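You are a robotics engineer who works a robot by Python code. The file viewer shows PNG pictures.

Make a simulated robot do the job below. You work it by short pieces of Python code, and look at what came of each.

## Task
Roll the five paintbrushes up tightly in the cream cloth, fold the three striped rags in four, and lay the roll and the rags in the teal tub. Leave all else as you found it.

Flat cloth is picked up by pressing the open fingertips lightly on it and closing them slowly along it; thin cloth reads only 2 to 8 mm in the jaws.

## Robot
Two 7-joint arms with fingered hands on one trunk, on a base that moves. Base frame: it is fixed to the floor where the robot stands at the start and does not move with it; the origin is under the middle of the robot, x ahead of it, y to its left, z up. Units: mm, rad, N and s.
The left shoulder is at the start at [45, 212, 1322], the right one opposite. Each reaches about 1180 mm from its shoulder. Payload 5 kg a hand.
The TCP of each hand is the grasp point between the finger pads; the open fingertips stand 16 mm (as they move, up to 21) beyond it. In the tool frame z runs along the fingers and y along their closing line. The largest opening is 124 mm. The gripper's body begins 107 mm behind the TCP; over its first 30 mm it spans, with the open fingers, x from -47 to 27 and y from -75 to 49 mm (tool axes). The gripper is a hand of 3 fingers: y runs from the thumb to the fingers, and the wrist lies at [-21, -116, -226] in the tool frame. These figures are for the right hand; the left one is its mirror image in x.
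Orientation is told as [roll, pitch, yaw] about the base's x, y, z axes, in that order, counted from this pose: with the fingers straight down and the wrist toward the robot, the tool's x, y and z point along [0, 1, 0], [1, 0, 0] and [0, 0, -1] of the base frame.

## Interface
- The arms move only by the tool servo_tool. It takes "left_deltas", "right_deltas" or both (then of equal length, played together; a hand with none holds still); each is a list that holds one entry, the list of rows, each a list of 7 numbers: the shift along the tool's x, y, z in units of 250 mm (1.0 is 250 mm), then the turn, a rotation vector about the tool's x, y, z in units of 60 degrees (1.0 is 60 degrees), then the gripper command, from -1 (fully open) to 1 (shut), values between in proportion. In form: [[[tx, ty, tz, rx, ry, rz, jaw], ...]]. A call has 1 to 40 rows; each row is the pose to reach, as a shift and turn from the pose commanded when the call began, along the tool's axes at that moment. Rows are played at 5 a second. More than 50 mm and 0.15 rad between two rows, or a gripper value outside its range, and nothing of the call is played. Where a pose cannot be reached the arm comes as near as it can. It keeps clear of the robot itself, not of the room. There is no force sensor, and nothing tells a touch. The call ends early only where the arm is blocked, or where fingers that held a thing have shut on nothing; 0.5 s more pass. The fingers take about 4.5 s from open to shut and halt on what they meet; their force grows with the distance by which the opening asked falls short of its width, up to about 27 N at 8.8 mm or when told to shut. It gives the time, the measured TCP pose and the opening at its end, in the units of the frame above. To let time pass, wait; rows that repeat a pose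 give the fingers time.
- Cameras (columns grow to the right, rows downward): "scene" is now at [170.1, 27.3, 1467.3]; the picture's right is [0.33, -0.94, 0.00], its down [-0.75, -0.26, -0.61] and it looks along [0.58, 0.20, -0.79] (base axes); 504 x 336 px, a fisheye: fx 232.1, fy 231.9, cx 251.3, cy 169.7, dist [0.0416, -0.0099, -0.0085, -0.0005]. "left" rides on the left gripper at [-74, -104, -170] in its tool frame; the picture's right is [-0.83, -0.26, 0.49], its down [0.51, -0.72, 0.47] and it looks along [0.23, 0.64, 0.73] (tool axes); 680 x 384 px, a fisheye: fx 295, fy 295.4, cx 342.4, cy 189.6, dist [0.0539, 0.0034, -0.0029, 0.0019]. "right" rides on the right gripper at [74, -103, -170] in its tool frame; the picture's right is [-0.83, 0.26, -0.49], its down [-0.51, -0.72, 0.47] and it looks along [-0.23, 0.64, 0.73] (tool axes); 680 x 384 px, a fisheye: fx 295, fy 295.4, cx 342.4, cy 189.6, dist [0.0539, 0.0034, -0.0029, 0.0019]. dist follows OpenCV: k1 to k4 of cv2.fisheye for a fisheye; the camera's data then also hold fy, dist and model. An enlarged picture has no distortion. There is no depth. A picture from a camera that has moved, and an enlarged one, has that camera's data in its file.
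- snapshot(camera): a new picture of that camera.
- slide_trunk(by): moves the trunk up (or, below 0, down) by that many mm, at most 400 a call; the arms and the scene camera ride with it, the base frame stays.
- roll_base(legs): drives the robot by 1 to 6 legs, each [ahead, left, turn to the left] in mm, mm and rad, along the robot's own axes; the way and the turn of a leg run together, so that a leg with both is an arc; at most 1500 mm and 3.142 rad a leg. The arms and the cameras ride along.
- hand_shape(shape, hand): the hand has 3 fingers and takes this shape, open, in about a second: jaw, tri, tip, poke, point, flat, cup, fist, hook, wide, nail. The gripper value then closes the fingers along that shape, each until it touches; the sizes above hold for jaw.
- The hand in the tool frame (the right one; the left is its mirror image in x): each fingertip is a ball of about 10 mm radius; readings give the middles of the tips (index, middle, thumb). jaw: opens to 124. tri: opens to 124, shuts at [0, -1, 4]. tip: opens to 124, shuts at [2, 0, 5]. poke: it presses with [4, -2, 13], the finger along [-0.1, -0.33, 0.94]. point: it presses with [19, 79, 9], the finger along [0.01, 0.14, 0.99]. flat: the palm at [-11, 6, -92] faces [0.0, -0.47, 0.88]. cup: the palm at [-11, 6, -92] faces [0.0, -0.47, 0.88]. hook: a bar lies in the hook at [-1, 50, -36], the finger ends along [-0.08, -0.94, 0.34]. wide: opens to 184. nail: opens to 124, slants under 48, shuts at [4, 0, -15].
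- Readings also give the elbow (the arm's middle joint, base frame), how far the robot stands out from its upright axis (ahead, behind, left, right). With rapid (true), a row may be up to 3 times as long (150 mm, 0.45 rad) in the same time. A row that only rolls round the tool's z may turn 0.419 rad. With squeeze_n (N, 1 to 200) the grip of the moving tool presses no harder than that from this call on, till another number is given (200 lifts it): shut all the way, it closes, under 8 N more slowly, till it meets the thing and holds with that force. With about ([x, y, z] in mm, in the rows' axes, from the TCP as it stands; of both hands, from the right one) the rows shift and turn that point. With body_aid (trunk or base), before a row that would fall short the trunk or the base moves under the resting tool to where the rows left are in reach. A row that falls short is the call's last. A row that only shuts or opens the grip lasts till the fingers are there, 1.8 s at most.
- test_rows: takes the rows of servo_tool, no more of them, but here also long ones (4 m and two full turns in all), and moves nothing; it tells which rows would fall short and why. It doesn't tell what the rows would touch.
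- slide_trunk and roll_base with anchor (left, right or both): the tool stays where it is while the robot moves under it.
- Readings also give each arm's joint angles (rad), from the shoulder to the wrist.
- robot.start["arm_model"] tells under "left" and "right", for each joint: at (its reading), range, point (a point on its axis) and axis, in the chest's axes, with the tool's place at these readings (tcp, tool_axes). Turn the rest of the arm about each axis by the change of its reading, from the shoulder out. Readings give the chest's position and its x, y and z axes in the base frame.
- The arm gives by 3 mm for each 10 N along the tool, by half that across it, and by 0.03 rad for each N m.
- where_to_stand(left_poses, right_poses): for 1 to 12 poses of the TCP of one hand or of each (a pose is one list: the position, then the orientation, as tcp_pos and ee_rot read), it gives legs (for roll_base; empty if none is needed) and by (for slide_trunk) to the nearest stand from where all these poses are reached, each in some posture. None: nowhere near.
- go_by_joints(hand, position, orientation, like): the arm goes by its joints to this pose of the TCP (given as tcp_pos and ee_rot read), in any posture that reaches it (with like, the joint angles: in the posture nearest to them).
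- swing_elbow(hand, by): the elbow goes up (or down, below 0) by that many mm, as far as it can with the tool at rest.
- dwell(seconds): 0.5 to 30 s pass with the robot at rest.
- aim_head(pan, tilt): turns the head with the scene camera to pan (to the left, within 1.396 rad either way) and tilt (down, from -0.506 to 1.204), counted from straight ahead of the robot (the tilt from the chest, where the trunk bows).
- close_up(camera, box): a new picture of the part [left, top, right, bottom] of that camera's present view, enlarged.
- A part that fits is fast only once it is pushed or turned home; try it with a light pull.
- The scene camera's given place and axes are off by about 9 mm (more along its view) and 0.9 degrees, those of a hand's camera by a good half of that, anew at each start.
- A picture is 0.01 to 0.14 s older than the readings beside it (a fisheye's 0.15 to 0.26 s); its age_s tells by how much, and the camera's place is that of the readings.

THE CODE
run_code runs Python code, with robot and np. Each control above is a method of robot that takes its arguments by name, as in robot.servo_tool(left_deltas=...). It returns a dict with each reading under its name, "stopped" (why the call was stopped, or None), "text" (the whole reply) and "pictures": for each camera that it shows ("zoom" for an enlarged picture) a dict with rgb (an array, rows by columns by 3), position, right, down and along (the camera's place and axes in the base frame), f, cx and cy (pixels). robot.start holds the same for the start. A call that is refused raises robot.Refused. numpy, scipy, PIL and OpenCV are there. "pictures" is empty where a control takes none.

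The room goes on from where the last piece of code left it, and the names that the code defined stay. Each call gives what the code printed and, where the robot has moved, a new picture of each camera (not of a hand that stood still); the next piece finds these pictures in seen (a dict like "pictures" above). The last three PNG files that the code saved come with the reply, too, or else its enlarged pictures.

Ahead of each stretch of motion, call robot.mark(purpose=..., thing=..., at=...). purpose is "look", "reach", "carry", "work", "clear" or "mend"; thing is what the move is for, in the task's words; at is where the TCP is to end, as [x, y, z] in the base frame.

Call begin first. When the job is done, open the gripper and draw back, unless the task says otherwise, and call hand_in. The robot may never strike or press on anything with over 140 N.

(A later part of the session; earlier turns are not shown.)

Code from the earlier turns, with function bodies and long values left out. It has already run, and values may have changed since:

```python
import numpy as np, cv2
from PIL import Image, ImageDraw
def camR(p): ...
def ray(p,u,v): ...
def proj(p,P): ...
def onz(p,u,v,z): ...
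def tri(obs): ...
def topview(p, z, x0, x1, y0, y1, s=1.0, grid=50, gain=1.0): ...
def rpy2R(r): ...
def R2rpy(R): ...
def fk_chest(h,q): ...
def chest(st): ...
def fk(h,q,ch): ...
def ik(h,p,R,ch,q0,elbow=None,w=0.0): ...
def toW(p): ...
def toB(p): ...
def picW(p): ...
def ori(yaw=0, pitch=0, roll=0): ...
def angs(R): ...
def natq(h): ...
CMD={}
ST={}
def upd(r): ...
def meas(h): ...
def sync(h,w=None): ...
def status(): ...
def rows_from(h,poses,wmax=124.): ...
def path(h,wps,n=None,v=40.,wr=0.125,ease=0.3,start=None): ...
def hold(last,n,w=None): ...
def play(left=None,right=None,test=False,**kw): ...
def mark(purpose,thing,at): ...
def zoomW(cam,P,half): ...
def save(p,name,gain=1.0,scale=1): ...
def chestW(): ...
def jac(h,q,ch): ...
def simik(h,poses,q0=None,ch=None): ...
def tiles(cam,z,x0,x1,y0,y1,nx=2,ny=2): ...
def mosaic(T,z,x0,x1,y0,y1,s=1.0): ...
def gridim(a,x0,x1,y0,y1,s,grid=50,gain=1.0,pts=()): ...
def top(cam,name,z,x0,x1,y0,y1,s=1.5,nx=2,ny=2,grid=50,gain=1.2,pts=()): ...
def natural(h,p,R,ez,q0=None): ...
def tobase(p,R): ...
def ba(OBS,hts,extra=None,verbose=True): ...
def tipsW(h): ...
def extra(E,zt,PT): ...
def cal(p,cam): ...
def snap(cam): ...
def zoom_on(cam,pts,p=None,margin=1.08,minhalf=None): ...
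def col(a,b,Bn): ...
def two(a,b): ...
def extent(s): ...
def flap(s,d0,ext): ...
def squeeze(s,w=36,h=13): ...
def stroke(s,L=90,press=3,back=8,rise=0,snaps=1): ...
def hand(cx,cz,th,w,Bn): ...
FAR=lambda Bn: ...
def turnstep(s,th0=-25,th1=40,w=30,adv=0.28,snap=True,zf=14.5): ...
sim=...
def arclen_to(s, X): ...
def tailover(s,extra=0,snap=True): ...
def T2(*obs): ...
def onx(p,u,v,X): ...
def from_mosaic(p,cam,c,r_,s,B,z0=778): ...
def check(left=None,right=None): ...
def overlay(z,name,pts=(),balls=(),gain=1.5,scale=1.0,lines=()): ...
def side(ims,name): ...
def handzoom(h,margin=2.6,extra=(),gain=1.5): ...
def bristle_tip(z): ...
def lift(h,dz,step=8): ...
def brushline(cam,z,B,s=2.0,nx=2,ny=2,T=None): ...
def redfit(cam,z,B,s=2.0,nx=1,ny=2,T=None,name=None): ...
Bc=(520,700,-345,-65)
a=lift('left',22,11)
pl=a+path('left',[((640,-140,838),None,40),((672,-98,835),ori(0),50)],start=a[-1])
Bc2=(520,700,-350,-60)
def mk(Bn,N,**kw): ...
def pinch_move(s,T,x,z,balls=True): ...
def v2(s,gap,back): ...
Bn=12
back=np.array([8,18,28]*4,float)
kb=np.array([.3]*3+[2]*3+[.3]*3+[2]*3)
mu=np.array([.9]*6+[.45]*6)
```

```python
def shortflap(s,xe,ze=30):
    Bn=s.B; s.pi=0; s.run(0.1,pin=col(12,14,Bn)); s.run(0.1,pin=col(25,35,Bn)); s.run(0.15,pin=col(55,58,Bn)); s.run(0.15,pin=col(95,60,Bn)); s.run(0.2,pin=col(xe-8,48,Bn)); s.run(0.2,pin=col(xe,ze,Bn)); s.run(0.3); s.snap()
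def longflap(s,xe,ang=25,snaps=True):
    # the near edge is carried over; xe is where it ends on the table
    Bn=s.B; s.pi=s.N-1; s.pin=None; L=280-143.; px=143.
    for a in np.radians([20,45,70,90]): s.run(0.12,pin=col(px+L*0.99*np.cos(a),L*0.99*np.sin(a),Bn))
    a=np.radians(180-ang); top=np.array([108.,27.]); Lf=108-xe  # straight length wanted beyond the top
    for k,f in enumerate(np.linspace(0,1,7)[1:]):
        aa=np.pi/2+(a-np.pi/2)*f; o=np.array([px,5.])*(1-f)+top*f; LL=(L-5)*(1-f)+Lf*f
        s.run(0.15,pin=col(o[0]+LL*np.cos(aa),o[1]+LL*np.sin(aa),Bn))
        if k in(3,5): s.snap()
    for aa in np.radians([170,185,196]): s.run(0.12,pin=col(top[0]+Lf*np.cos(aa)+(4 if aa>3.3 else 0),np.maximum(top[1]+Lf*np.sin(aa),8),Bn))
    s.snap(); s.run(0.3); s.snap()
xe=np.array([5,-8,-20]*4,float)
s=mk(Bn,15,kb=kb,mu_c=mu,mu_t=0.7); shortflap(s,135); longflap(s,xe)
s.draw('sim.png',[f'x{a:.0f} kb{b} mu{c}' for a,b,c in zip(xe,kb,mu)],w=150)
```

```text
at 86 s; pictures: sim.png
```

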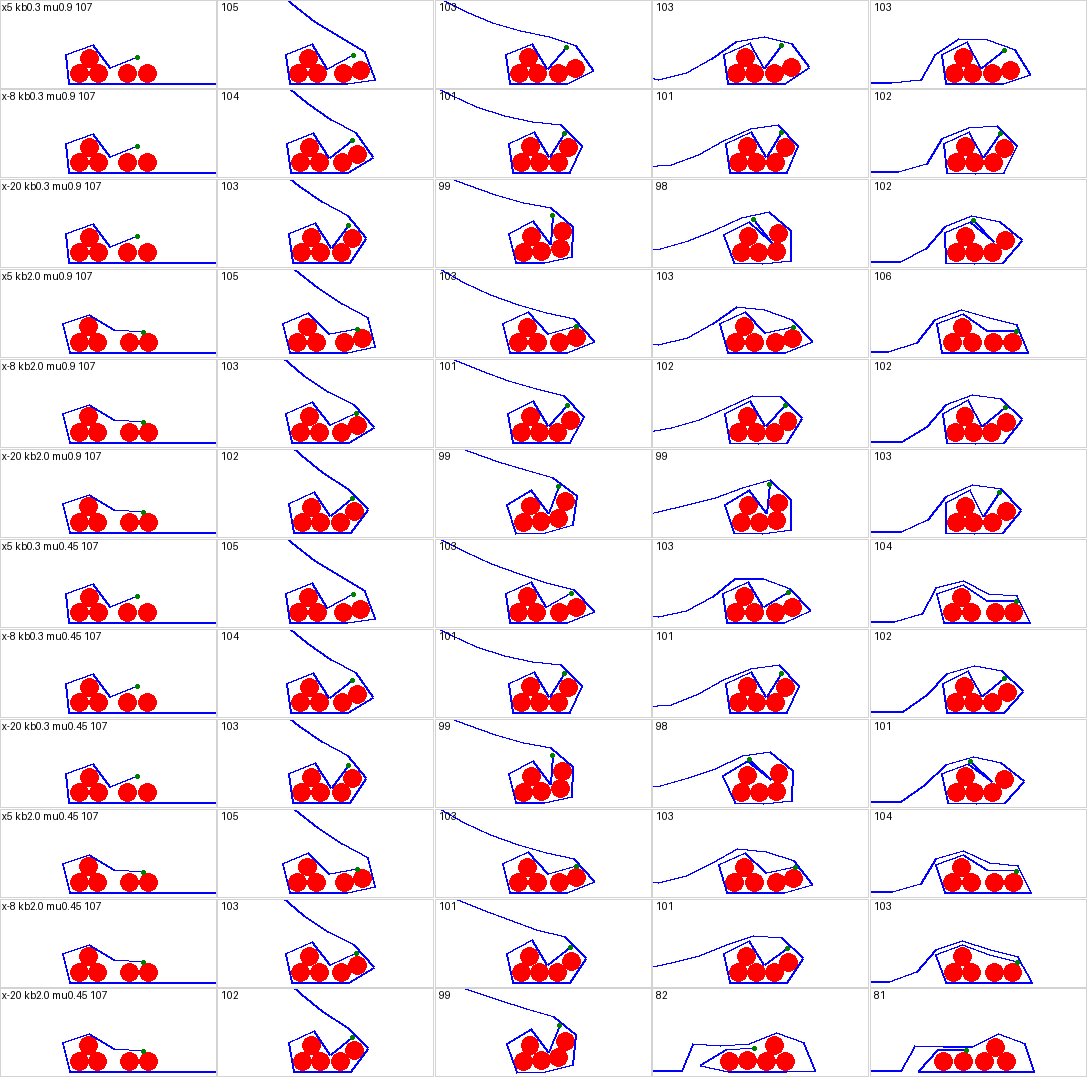

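```python
sim=sim.replace("s.k[j],0.5)","s.k[j],np.where(j>=N+5,s.mu[b,j],s.mubb[b]))").replace("s.cnt=0;s.pi=0","s.cnt=0;s.pi=0;s.mubb=np.full(B,0.5)")
exec(sim)
def scoop(s,sidek,zend,over):
    Bn=s.B; zb=14.
    s.setf(two(col(62,zb,Bn),col(160,zb,Bn)))
    if sidek=='near':
        s.run(0.5,fing=two(col(71.6,zb,Bn),col(124.4+14.8,zb,Bn))); s.snap()
        for f in (0.33,0.66,1.0):
            th=f*np.radians(over); R_=12.4+15.6; s.run(0.25,fing=two(col(71.6,zb,Bn),col(112+R_*np.cos(th)-0.6,np.minimum(zb+ (zend-zb)*np.sin(th)/np.sin(np.radians(over)),zend),Bn))); s.snap()
    else:
        s.run(0.5,fing=two(col(96.4-14.8,zb,Bn),col(133.6+15.4,zb,Bn))); s.snap()
        for f in (0.33,0.66,1.0):
            th=f*np.radians(over); R_=12.4+15.6; s.run(0.25,fing=two(col(108.8-R_*np.cos(th)+0.6,np.minimum(zb+ (zend-zb)*np.sin(th)/np.sin(np.radians(over)),zend),Bn),col(133.6+15.4,zb,Bn))); s.snap()
    f=s.x[:,s.N+5:].copy(); f[:,0,0]-=10; f[:,1,0]+=10; f[:,:,1]+=10; s.run(0.3,fing=f); s.setf(FAR(Bn)); s.run(0.5); s.snap()
Bn=12; zend=np.array([20,26,32]*4,float); mbb=np.array([.4]*3+[1.]*3+[.4]*3+[1.]*3); muf=np.array([1.5]*6+[.8]*6)
ims=[]
for k in ('near','far'):
    s=mk(Bn,15,mu_f=muf,mu_b=0.9); s.mubb=mbb; scoop(s,k,zend,np.array([70,70,75]*4)); s.draw('sim.png',[f'{k} z{a:.0f} {b} {c}' for a,b,c in zip(zend,mbb,muf)],w=100,hh=55,sc=1.3); ims.append(Image.open('sim.png').copy())
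side(ims,'sim.png')
```

```text
at 86 s; pictures: sim.png
```

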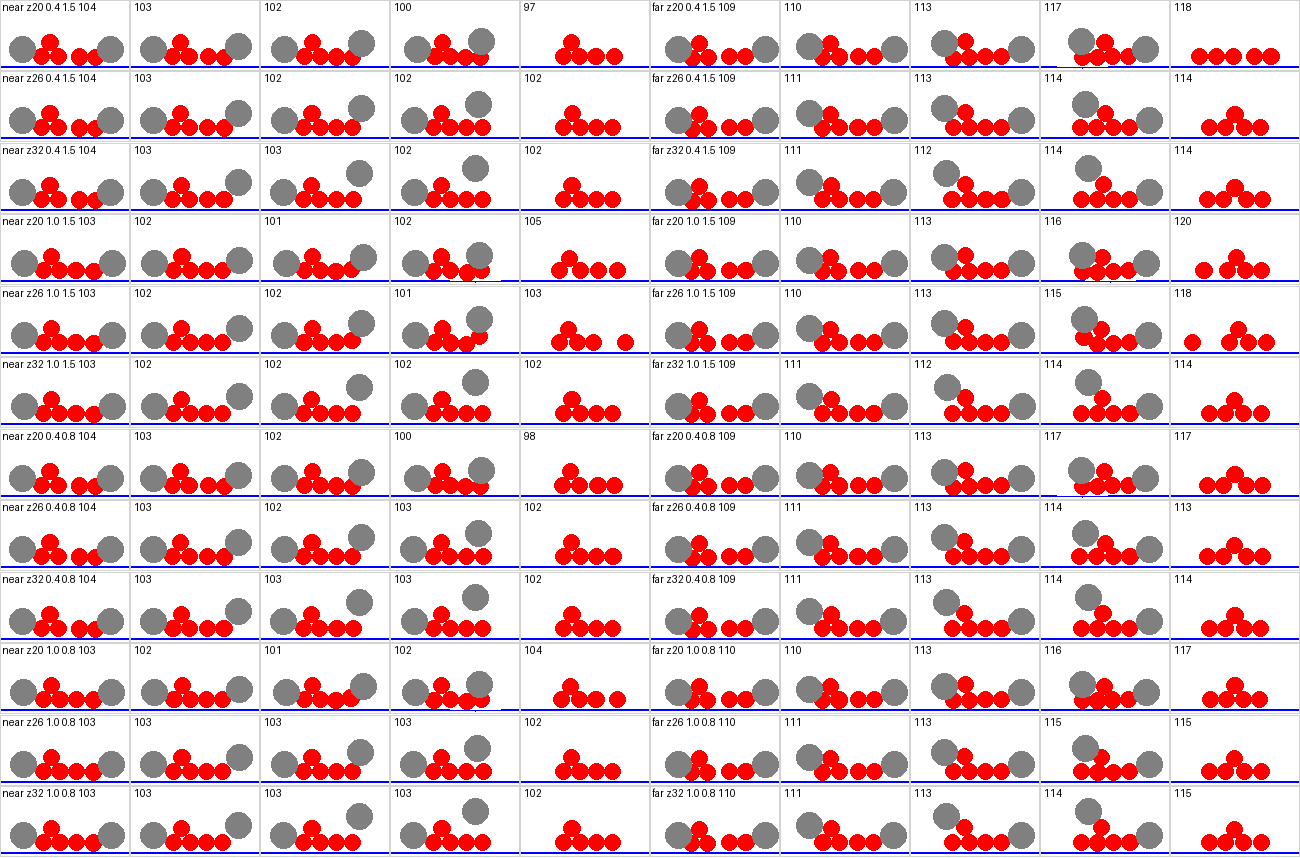

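```python
Bn=12; kb=np.array([.3,2]*6); mbb=np.array([.4,.4,1.,1.]*3); ang=np.repeat([20,35,50.],4)
ims=[]
for N in (14,19):
    s=mk(Bn,N,kb=kb,mu_c=0.9,mu_b=0.9); s.mubb=mbb
    s.run(0.1,pin=col(12,14,Bn)); s.run(0.1,pin=col(25,35,Bn)); s.run(0.15,pin=col(55,60,Bn)); s.run(0.15,pin=col(90,70,Bn))
    for adv in (5,15,25,35,45):
        a=np.radians(ang); L=80+adv-12*(np.pi-a)+6; ox=87+adv*0.85-10*np.sin(a); oz=12+12*np.cos(a)
        s.run(0.35,pin=col(ox+L*np.cos(a),oz+L*np.sin(a),Bn)); s.snap()
    print(s.pin[[0,4,8]])
    s.draw('sim.png',[f'a{a:.0f} {b} {c}' for a,b,c in zip(ang,kb,mbb)],w=100,hh=55,sc=1.3); ims.append(Image.open('sim.png').copy())
side(ims,'sim.png')
```

```text
[[213.4  56.6]
 [201.9  79.5]
 [184.3  99.2]]
[[213.4  56.6]
 [201.9  79.5]
 [184.3  99.2]]
at 86 s; pictures: sim.png
```

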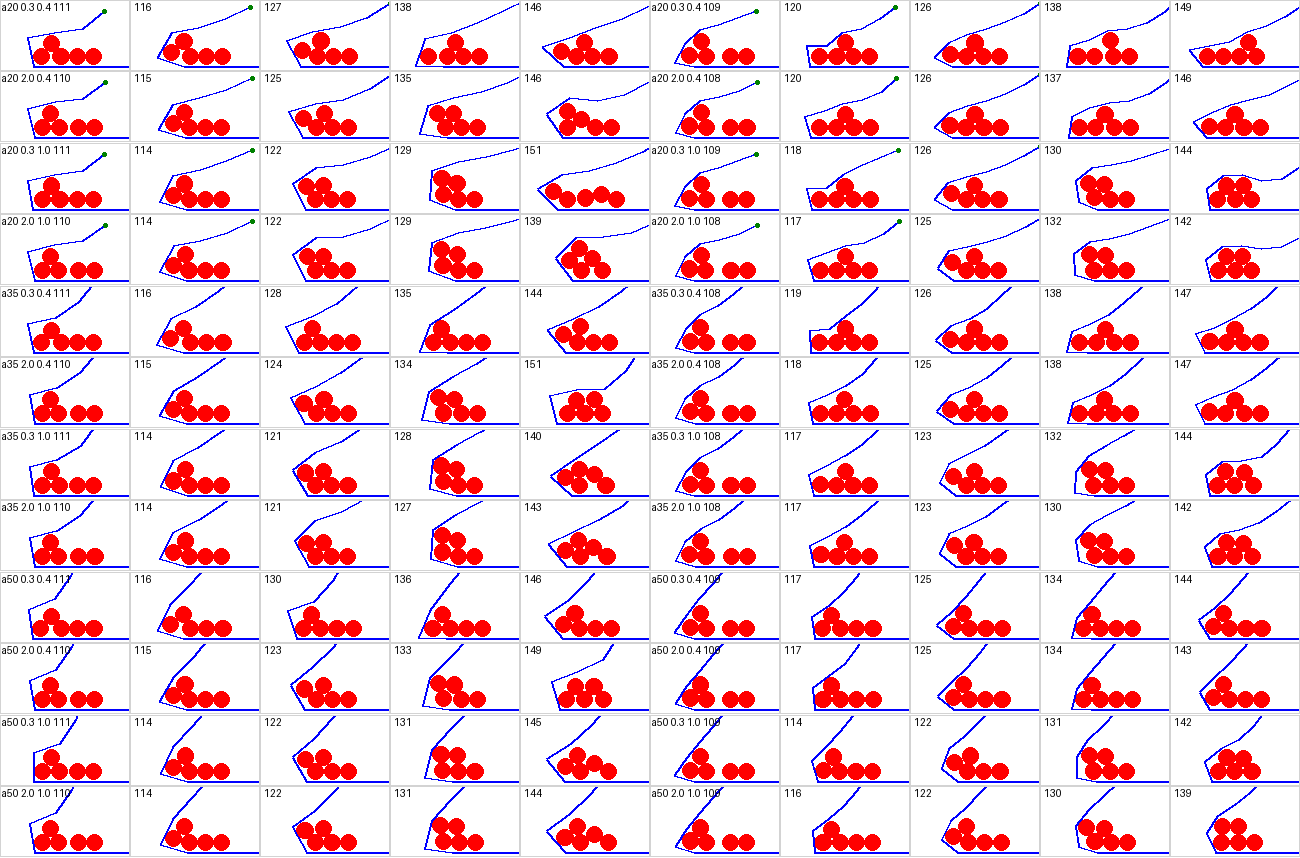

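```python
def mk32(Bn,N,c=99.6,**kw):
    s=Sim(Bn,N,c+np.array([-12.5,0,12.5,-6.25,6.25]),by=np.array([0,0,0,10.75,10.75]),**kw); return s
def longflap2(s,Lf,px=120.,top=(96.,29.)):
    Bn=s.B; s.pi=s.N-1; s.pin=None; L=280-px; top=np.array(top)
    for a in np.radians([20,45,70,90]): s.run(0.12,pin=col(px+L*0.99*np.cos(a),L*0.99*np.sin(a),Bn))
    a=np.radians(160)
    for k,f in enumerate(np.linspace(0,1,7)[1:]):
        aa=np.pi/2+(a-np.pi/2)*f; o=np.array([px,5.])*(1-f)+top*f; LL=(L-6)*(1-f)+Lf*f
        s.run(0.13,pin=col(o[0]+LL*np.cos(aa),o[1]+LL*np.sin(aa),Bn))
    s.snap()
    for aa,dd in zip(np.radians([175,190]),(0,1)): s.run(0.12,pin=col(top[0]+Lf*np.cos(aa)+dd,np.maximum(top[1]+Lf*np.sin(aa),8),Bn))
    s.run(0.15,pin=s.pin+[10,0]); s.run(0.3); s.snap()
def liftdrag(s,w,zg,H=70,D=75,rot=0):
    Bn=s.B; c=s.br()[...,0].mean(1)
    s.setf(hand(c,zg,0,70,Bn)); s.run(0.5,fing=hand(c,zg,0,w,Bn)); s.snap()
    s.run(0.5,fing=hand(c-30,zg+H,rot/2,w,Bn)); s.snap()
    s.run(0.6,fing=hand(c-30-D,zg+14+abs(rot)*0.2,rot,w,Bn)); s.run(0.3,fing=hand(c-40-D,zg+5+abs(rot)*0.2,rot,w,Bn)); s.snap()
    s.run(0.4,fing=hand(c-40-D,zg+8+abs(rot)*0.2,rot*0.5,65,Bn)); s.setf(FAR(Bn)); s.run(0.3); s.snap()
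Bn=12; kb=np.array([.3,2]*6); mu=np.array([.9,.9,.5,.5]*3); w=np.repeat([26,31,35.],4)
s=mk32(Bn,15,kb=kb,mu_c=mu,mu_b=0.9); s.mubb=np.full(Bn,0.5); s.run(0.1); shortflap(s,131,20); longflap2(s,112); sE=copy.deepcopy(s); liftdrag(s,w,15)
s.draw('sim.png',[f'w{a:.0f} {b} {c}' for a,b,c in zip(w,kb,mu)],w=120,hh=115,sc=1.1)
```

```text
at 86 s; pictures: sim.png
```

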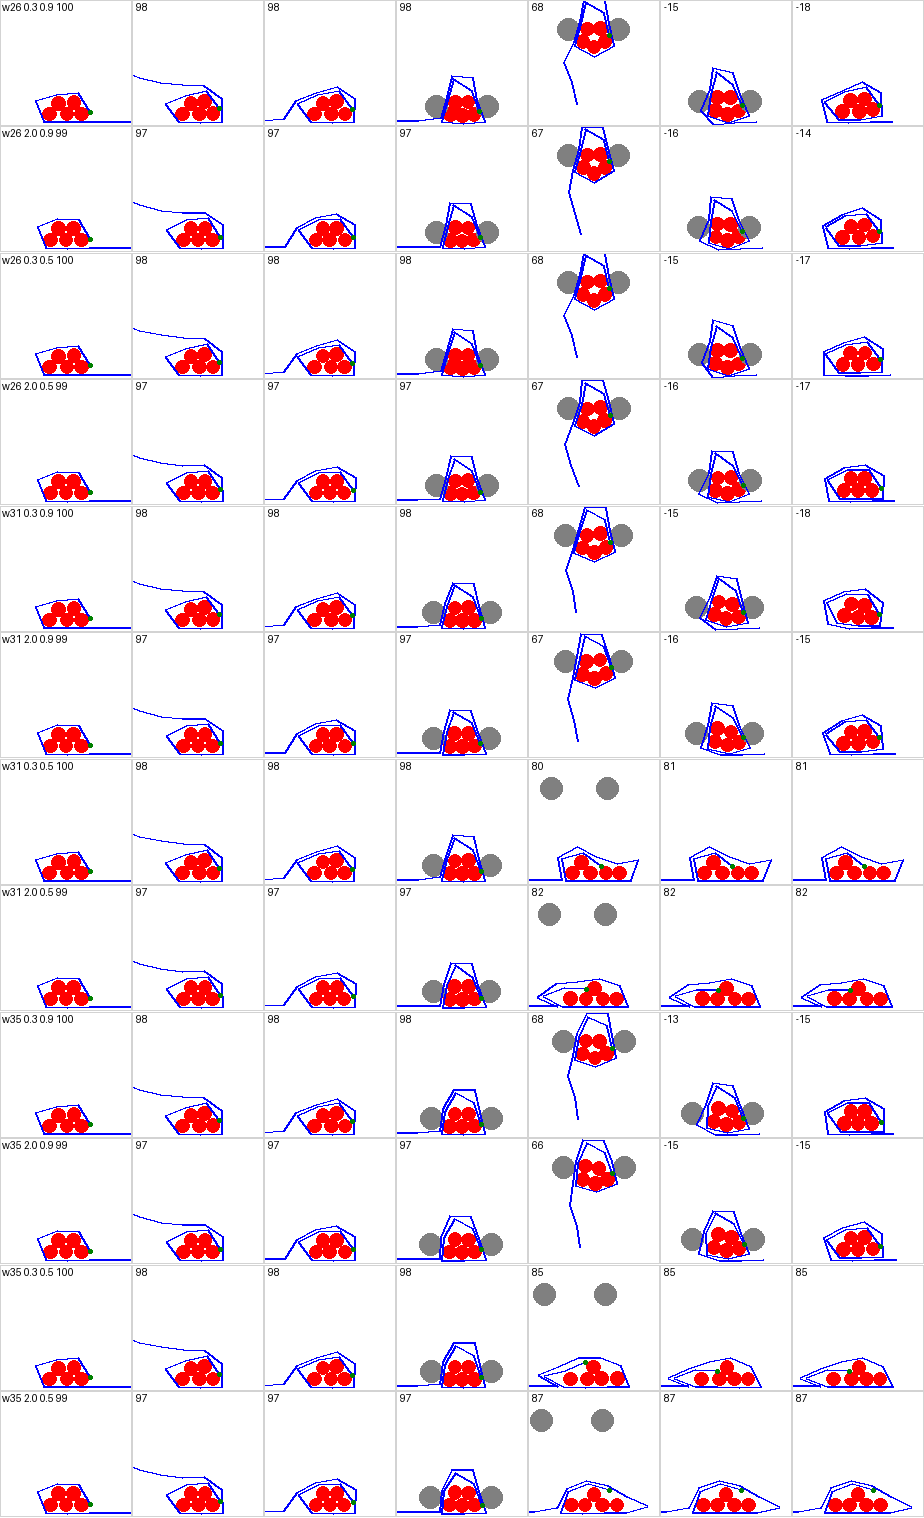

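```python
Bn=12; kb=np.array([.3,2]*6); mbb=np.array([.35,.35,1.,1.]*3); mb_=np.repeat([0.5,0.8,1.1],4)
ims=[]
for N in (13,16):
    s=mk(Bn,N,kb=kb,mu_c=0.9,mu_b=mb_); s.mubb=mbb; s.pi=N-1; L=137; px=143
    for a in np.radians([20,45,70,90]): s.run(0.12,pin=col(px+L*0.99*np.cos(a),L*0.99*np.sin(a),Bn))
    for adv in (8,16,24,32):
        a=np.radians(125); LL=280-(134-adv)-12*a+4; ox=134-adv*0.8+10*np.sin(a); oz=12-12*np.cos(a)
        s.run(0.35,pin=col(ox+LL*np.cos(a),oz+LL*np.sin(a),Bn)); s.snap()
    print(s.pin[0]); s.run(0.4,pin=col(170,130,Bn)); s.run(0.4,pin=col(275,10,Bn)); s.run(0.2); s.snap()
    s.draw('sim.png',[f'b{a:.1f} {b} {c}' for a,b,c in zip(mb_,kb,mbb)],w=100,hh=55,sc=1.3); ims.append(Image.open('sim.png').copy())
side(ims,'sim.png')
```

```text
[ 27.2 146.5]
[ 27.2 146.5]
at 86 s; pictures: sim.png
```

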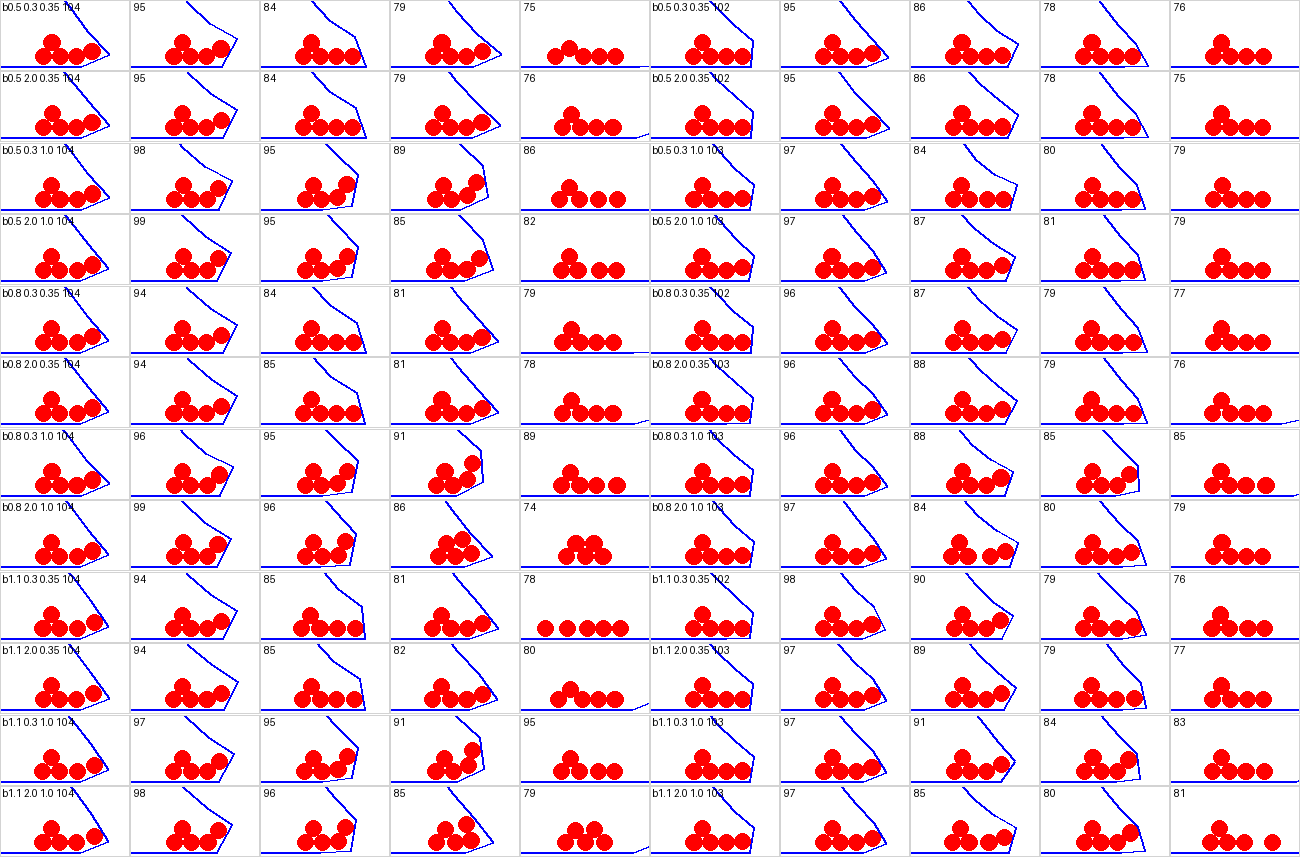

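```python
mark('reach','paintbrush',[520,-205,835])
upd(robot.hand_shape(shape='jaw',hand='left')); print(ST['left_grip_width']); CMD['left'][2]=124
pl=path('left',[((590,-160,850),ori(-1),70),((520,-205,832),ori(-1),46)],n=14); play(pl); status(); print(ST['left_fingertips']); print(tipsW('left'))
T=tiles('left',788,*Bc,1,2); side([gridim(mosaic(T,788.5,*Bc,2.4),*Bc,2.4,gain=1.3,grid=20),overlay(zoom_on('right',[(600,-200,790),(500,-200,790),(540,-200,880)],margin=1.3),None,balls=tipsW('left'))],'a.png')
```

```text
113.2
left W [ 519.9 -205.3  832. ] ypr [-1.  -0.1 -0.2] w 45.9 | cmd-meas [0.1 0.3 0. ] [ 0.2  0.1 -0. ] elbow [278. 216. 908.] q [0.81, 0.08, -1.09, 1.87, -0.11, -1.74, 1.1]
right W [ 619.5 -434.9  870. ] ypr [-18.1   0.1   0.1] w 25.6 | cmd-meas [ 0.5 -0.1  0. ] [-0.1 -0.1  0.1] elbow [  90. -514.  967.] q [0.46, 0.71, -0.1, 1.94, 0.43, -1.38, 0.57]
t 90.0 stopped None trunk [-509.0, 55.0]
[[-7.1, 31.5, 4.6], [15.2, 32.9, 5.0], [0.3, -33.8, 4.2]]
[[ 551.3 -213.   827.5]
 [ 553.1 -190.7  827. ]
 [ 486.2 -204.5  827.7]]
at 90 s; pictures: scene, left, a.png
```

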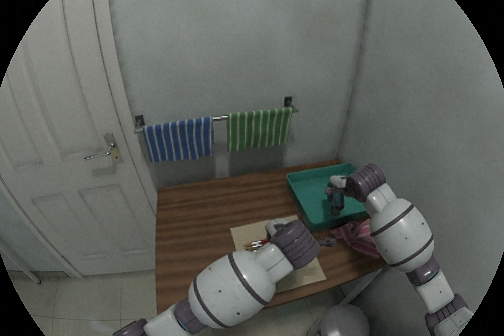

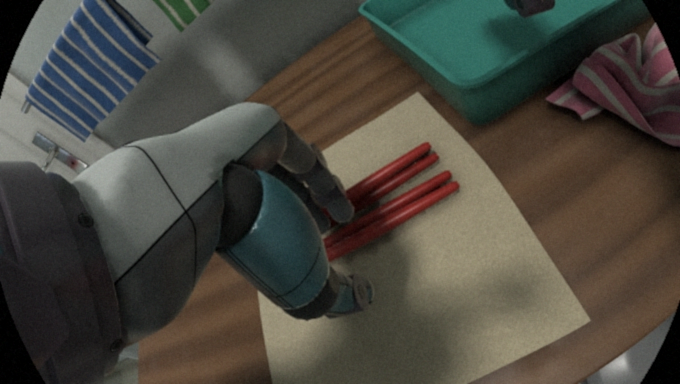

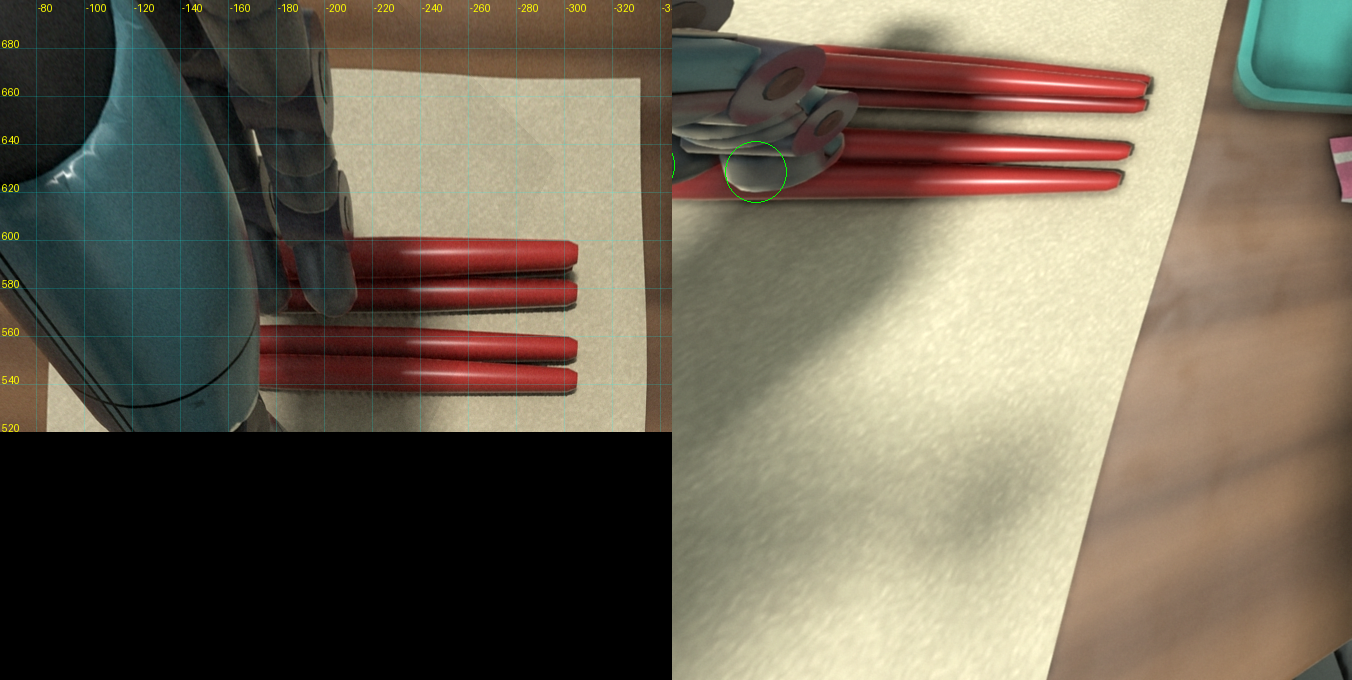

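```python
mark('work','paintbrushes',[534,-205,807])
pl=path('left',[((520.5,-205,815),None),((520.5,-205,806.5),None)],n=5); play(pl); status(); print(ST['left_fingertips'])
p=meas('left')[0]
side([handzoom('left',1.6),overlay(zoom_on('right',[(600,-200,790),(500,-200,790),(540,-200,880)],margin=1.3),None,balls=tipsW('left'))],'a.png')
```

```text
left W [ 520.6 -204.5  806.7] ypr [-1.  -0.1 -0.2] w 45.4 | cmd-meas [-0.1 -0.5 -0.2] [ 0.2  0.1 -0. ] elbow [269. 221. 902.] q [0.79, 0.09, -1.1, 1.83, -0.13, -1.69, 1.11]
right W [ 619.4 -434.8  870.1] ypr [-18.1   0.1   0.1] w 25.6 | cmd-meas [ 0.6 -0.2 -0.1] [-0.1 -0.1  0.1] elbow [  90. -514.  967.] q [0.46, 0.71, -0.1, 1.94, 0.43, -1.38, 0.57]
t 91.5 stopped None trunk [-509.0, 55.0]
[[-7.1, 31.5, 4.6], [15.2, 32.9, 5.0], [0.3, -33.8, 4.2]]
at 92 s; pictures: scene, left, a.png
```

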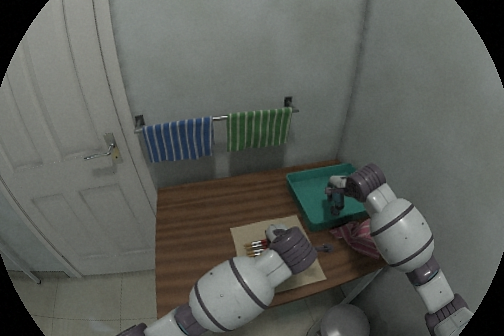

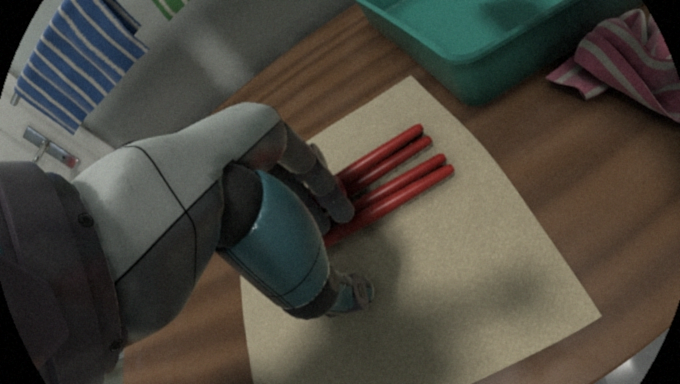

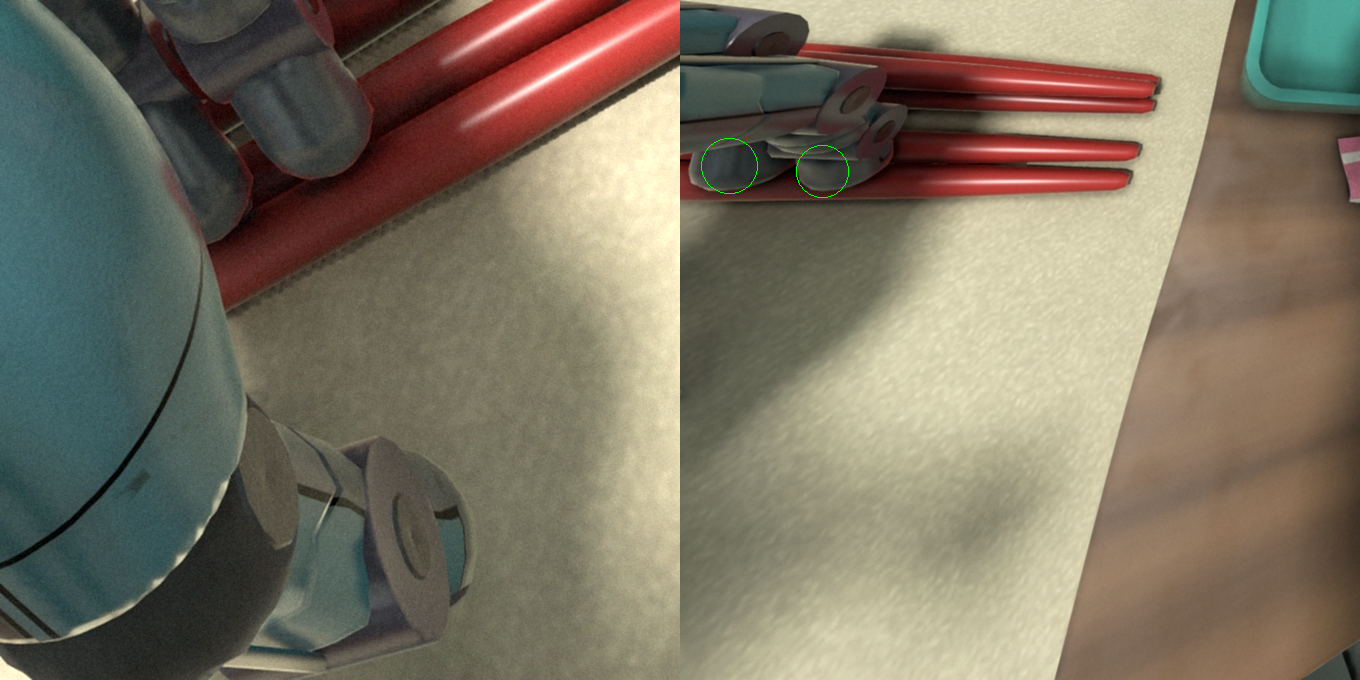

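```python
pl=path('left',[((520.5,-205,803.5),None)],n=2); play(pl); status(); print(ST['left_fingertips'])
side([handzoom('left',1.6),overlay(zoom_on('right',[(600,-200,790),(500,-200,790),(540,-200,880)],margin=1.3),None,balls=tipsW('left'))],'a.png')
```

```text
left W [ 520.3 -205.   804.4] ypr [-1.  -0.1 -0.2] w 45.4 | cmd-meas [ 0.2  0.  -0.9] [ 0.2  0.1 -0. ] elbow [268. 221. 902.] q [0.78, 0.09, -1.1, 1.83, -0.13, -1.68, 1.11]
right W [ 619.3 -434.8  870.1] ypr [-18.1   0.1   0.1] w 25.6 | cmd-meas [ 0.7 -0.2 -0.1] [-0.1 -0.1  0.1] elbow [  90. -514.  967.] q [0.46, 0.71, -0.1, 1.94, 0.43, -1.38, 0.57]
t 92.4 stopped None trunk [-509.0, 55.0]
[[-7.1, 31.5, 4.6], [15.2, 32.9, 5.0], [0.3, -33.8, 4.2]]
at 93 s; pictures: scene, a.png
```

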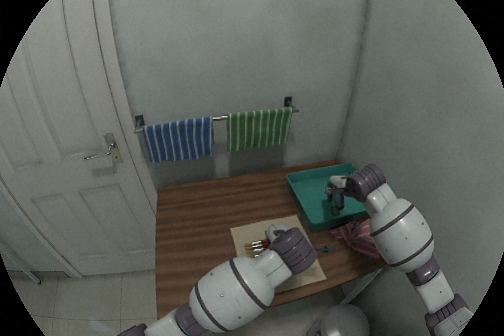

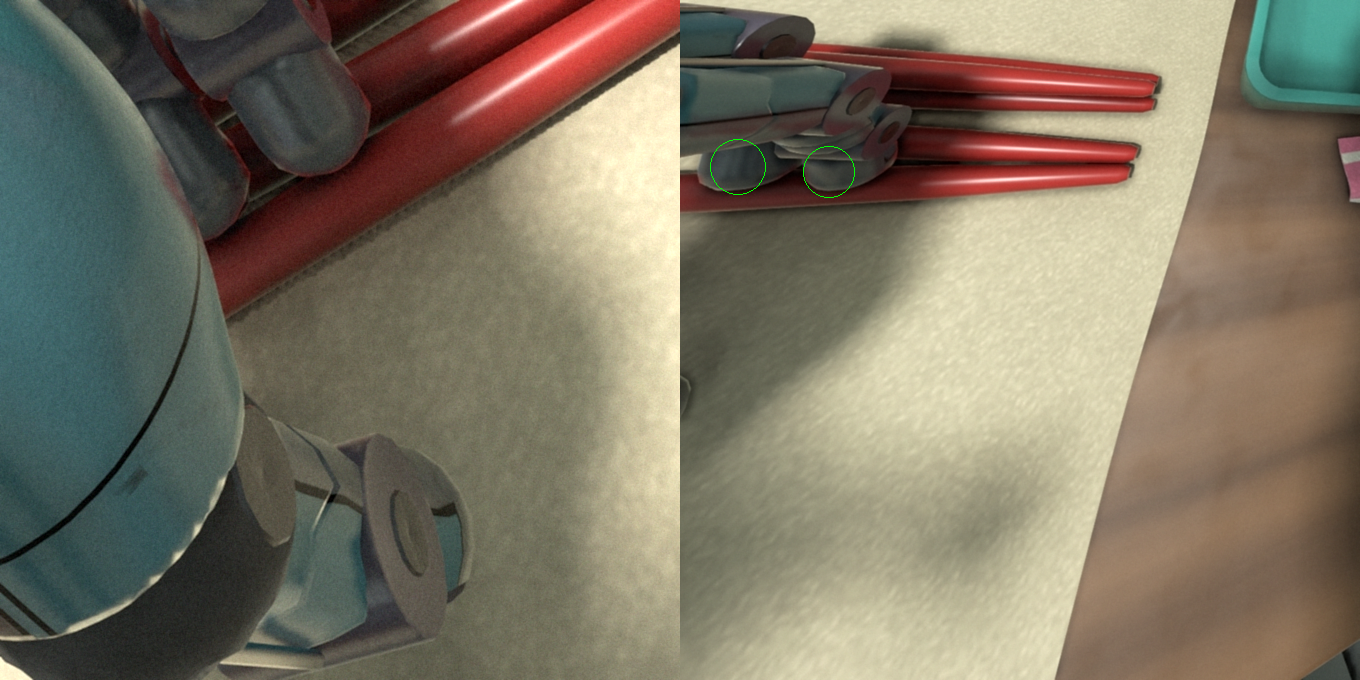

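```python
pl=path('left',[((519,-207,800),None),((516,-208,796.5),None)],n=7); play(pl); status(); print(ST['left_fingertips'])
def pileview(name,z=786.2):
    Bq=(490,620,-345,-85)
    a=gridim(mosaic(tiles('left',z,*Bq,1,2),z,*Bq,2.5),*Bq,2.5,gain=1.3,grid=20,pts=tipsW('left')); b=gridim(mosaic(tiles('scene',z,*Bq,1,2),z,*Bq,2.5),*Bq,2.5,gain=1.3,grid=20)
    side([a,b],name)
pileview('a.png')
side([handzoom('left',1.6),overlay(zoom_on('right',[(600,-200,790),(500,-200,790),(540,-200,880)],margin=1.3),None,balls=tipsW('left'))],'b.png')
```

```text
left W [ 517.1 -207.6  801.4] ypr [-0.9 -0.8 -0.3] w 45.0 | cmd-meas [-1.1 -0.4 -4.9] [ 0.3  0.8 -0.1] elbow [268. 222. 903.] q [0.79, 0.09, -1.12, 1.83, -0.14, -1.68, 1.13]
right W [ 619.1 -434.5  869.9] ypr [-18.1   0.1   0.1] w 25.6 | cmd-meas [ 0.9 -0.5  0.1] [-0.1 -0.1  0.1] elbow [  89. -514.  968.] q [0.46, 0.71, -0.1, 1.94, 0.43, -1.38, 0.57]
t 94.4 stopped None trunk [-509.0, 55.0]
[[-8.4, 34.6, 5.3], [16.2, 32.8, 5.4], [0.3, -33.8, 4.2]]
at 95 s; pictures: scene, left, a.png, b.png
```

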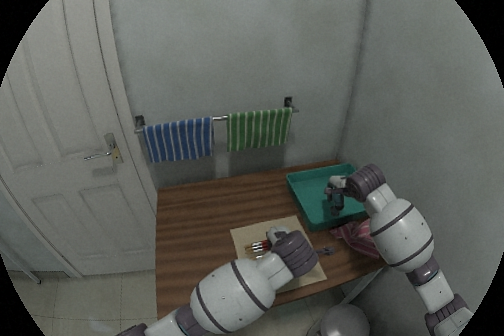

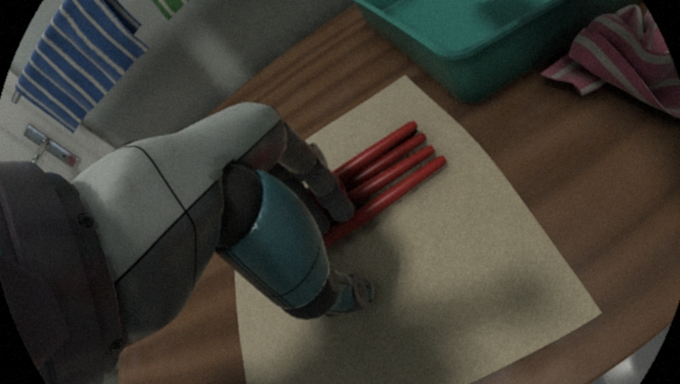

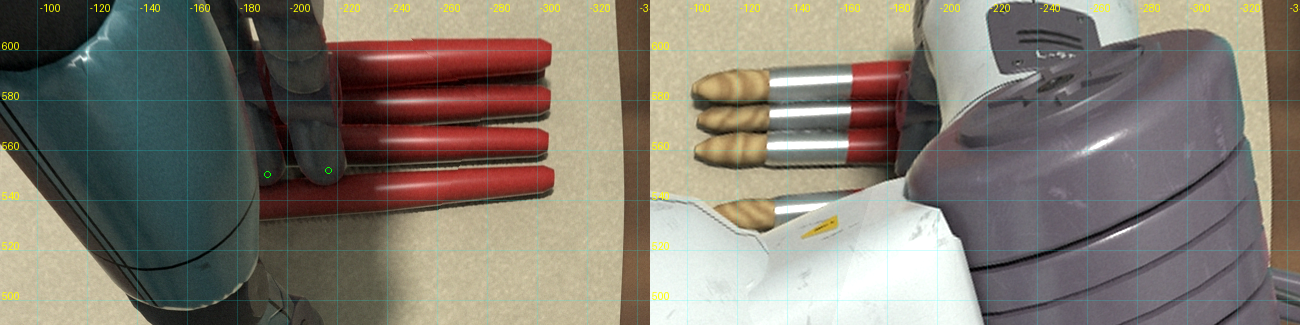

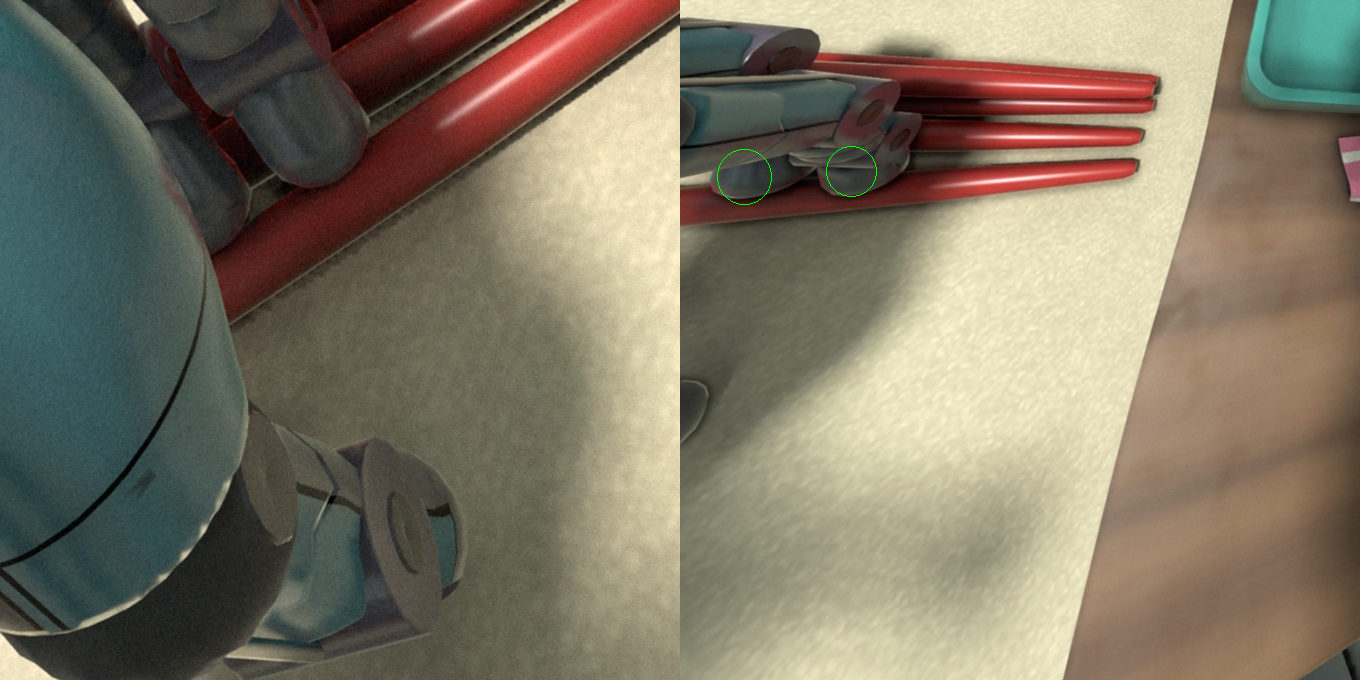

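```python
x0=517; ph=np.radians(np.linspace(-42,32,10)); pl=[]
for a in ph:
    dx=16.2*(a-ph[0])+16.2*(np.sin(a)-np.sin(ph[0])); pl.append([np.array([x0-dx,-208,785+16.2*np.cos(a)+5-1.6]),CMD['left'][1],46])
pl+=path('left',[((482,-208,811),None,40),((510,-208,812),None,32)],start=pl[-1],n=5)
play(pl); status(); pileview('a.png',785); print(ST['left_fingertips'])
print(redfit('left',785,(490,545,-320,-170)))
```

```text
left W [ 509.7 -207.7  812.4] ypr [-1.  -0.1 -0.2] w 33.6 | cmd-meas [ 0.3 -0.3 -0.4] [ 0.2  0.1 -0. ] elbow [267. 219. 902.] q [0.78, 0.08, -1.11, 1.85, -0.13, -1.71, 1.12]
right W [ 619.5 -434.9  870.1] ypr [-18.1   0.1   0.1] w 25.6 | cmd-meas [ 0.5 -0.1 -0.1] [-0.1 -0.1  0.1] elbow [  90. -514.  968.] q [0.46, 0.71, -0.1, 1.94, 0.43, -1.38, 0.57]
t 98.3 stopped None trunk [-509.0, 55.0]
[[-7.9, 25.9, 5.2], [14.5, 27.5, 4.6], [-0.2, -24.2, 3.3]]
[(array([ 516.2, -308.5]), array([ 502.6, -197.5]), 7.0)]
at 98 s; pictures: scene, left, a.png
```

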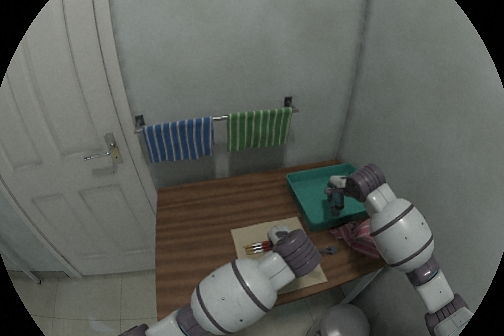

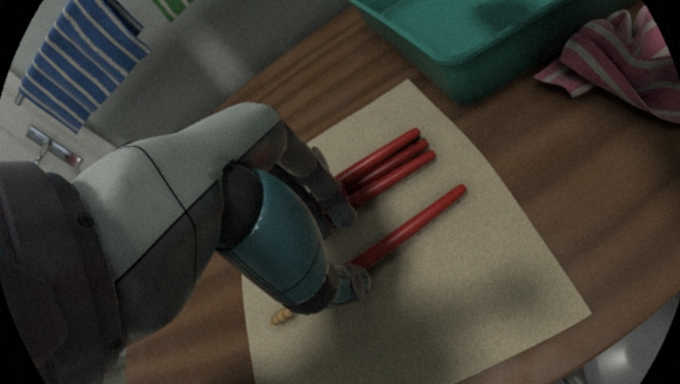

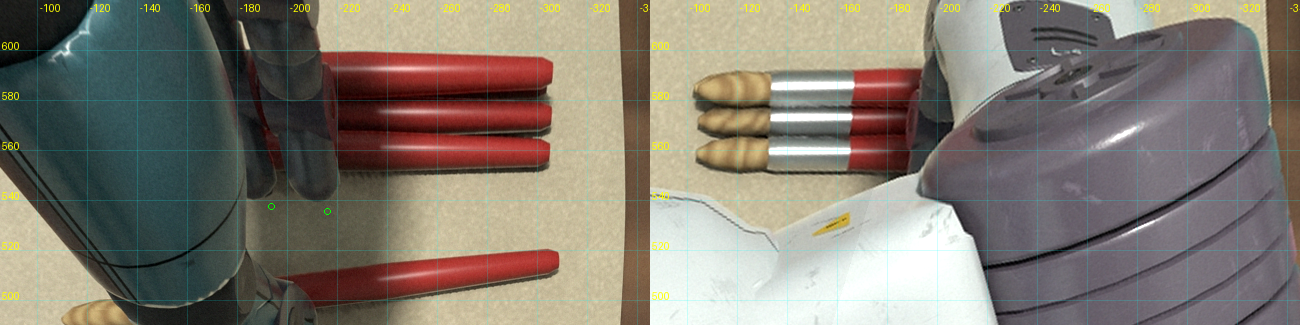

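```python
mark('reach','paintbrush',[503,-208,795])
pl=path('left',[((503.5,-208,803),ori(7),27),((503.5,-208,795),None,27)],n=6); play(pl); status()
play(hold(CMD['left'],2,0),squeeze_n=5); print(ST['left_grip_width'],ST['left_fingertips'])
mark('carry','paintbrush',[562,-206,818])
pl=lift('left',24,8); pl+=path('left',[((545,-206,826),ori(0,-20)),((562,-206,820),ori(0,-25))],start=pl[-1],v=20); check(pl); play(pl); status(); print(ST['left_fingertips'])
zl=zoom_on('left',[(560,-305,810),(590,-300,785),(560,-200,820)],margin=1.3); zr=zoom_on('right',[(600,-310,790),(540,-310,790),(560,-200,820)],margin=1.3)
side([overlay(zl,None),overlay(zr,None)],'a.png')
```

```text
left W [ 502.8 -207.5  796.2] ypr [ 7.1 -0.2  0. ] w 27.1 | cmd-meas [ 0.7 -0.5 -1.2] [-0.   0.2 -0.1] elbow [253. 202. 894.] q [0.75, 0.05, -1.12, 1.81, -0.22, -1.77, 1.22]
right W [ 619.  -434.7  870. ] ypr [-18.1   0.1   0.1] w 25.6 | cmd-meas [ 1.  -0.3  0. ] [-0.1 -0.1  0.1] elbow [  90. -514.  967.] q [0.46, 0.71, -0.1, 1.94, 0.43, -1.38, 0.57]
t 100.0 stopped None trunk [-509.0, 55.0]
4.6 [[-9.4, 11.5, 4.8], [16.6, 11.0, 5.3], [0.0, -14.9, 5.0]]
left rows 9 err 0.1 0.0 elbow min [256. 198. 896.] max [281. 246. 910.] end [281. 246. 910.] margin [1.91, 0.44, 1.27, 0.65, 2.34, 0.2, 1.69]
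STOPPED stopped in row 6 (left hand): the held thing left the tool; the commanded pose is now the measured one time: 103.2
left_tcp_pos: [776.0, 179.9, 826.3]
left_ee_rot: [-0.007, -0.199, 1.899]
left_grip_width: 0.0
left_shape: jaw
left_fingertips: [[-8.8, 6.9, 4.9], [14.6, 5.2, 4.4], [0.1, -7.7, 4.1]]
left_joint angles: [0.794, 0.094, -1.197, 1.862, -0.335, -1.702, 1.23]
left_elbow: [432.0, -180.9, 903.1]
right_tcp_pos: [970.6, 333.0, 870.5]
right_ee_rot: [0.002, 0.002, 1.527]
right_grip_width: 25.6
right_shape: nail
right_fingertips: [[4.8, 22.8, -14.3], [-13.4, -3.8, -57.1], [2.7, -23.6, -16.0]]
right_joint angles: [0.463, 0.712, -0.099, 1.941, 0.426, -1.379, 0.571]
right_elbow: [1190.0, -155.9, 968.1]
left joints allow a turn about the tool's z of: [3.665, -1.047]
trunk travel left (down, up): [
left W [ 524.6 -205.8  826.3] ypr [  3.2 -11.4  -0.4] w 0.0 | cmd-meas [0. 0. 0.] [0. 0. 0.] elbow [270. 223. 903.] q [0.79, 0.09, -1.2, 1.86, -0.34, -1.7, 1.23]
right W [ 619.7 -434.4  870.5] ypr [-18.1   0.1   0.1] w 25.6 | cmd-meas [ 0.3 -0.6 -0.5] [-0.1 -0.1  0.1] elbow [  90. -514.  968.] q [0.46, 0.71, -0.1, 1.94, 0.43, -1.38, 0.57]
t 103.2 stopped stopped in row 6 (left hand): the held thing left the tool; the commanded pose is now the measured one trunk [-509.0, 55.0]
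[[-8.8, 6.9, 4.9], [14.6, 5.2, 4.4], [0.1, -7.7, 4.1]]
at 104 s; pictures: scene, left, a.png
```

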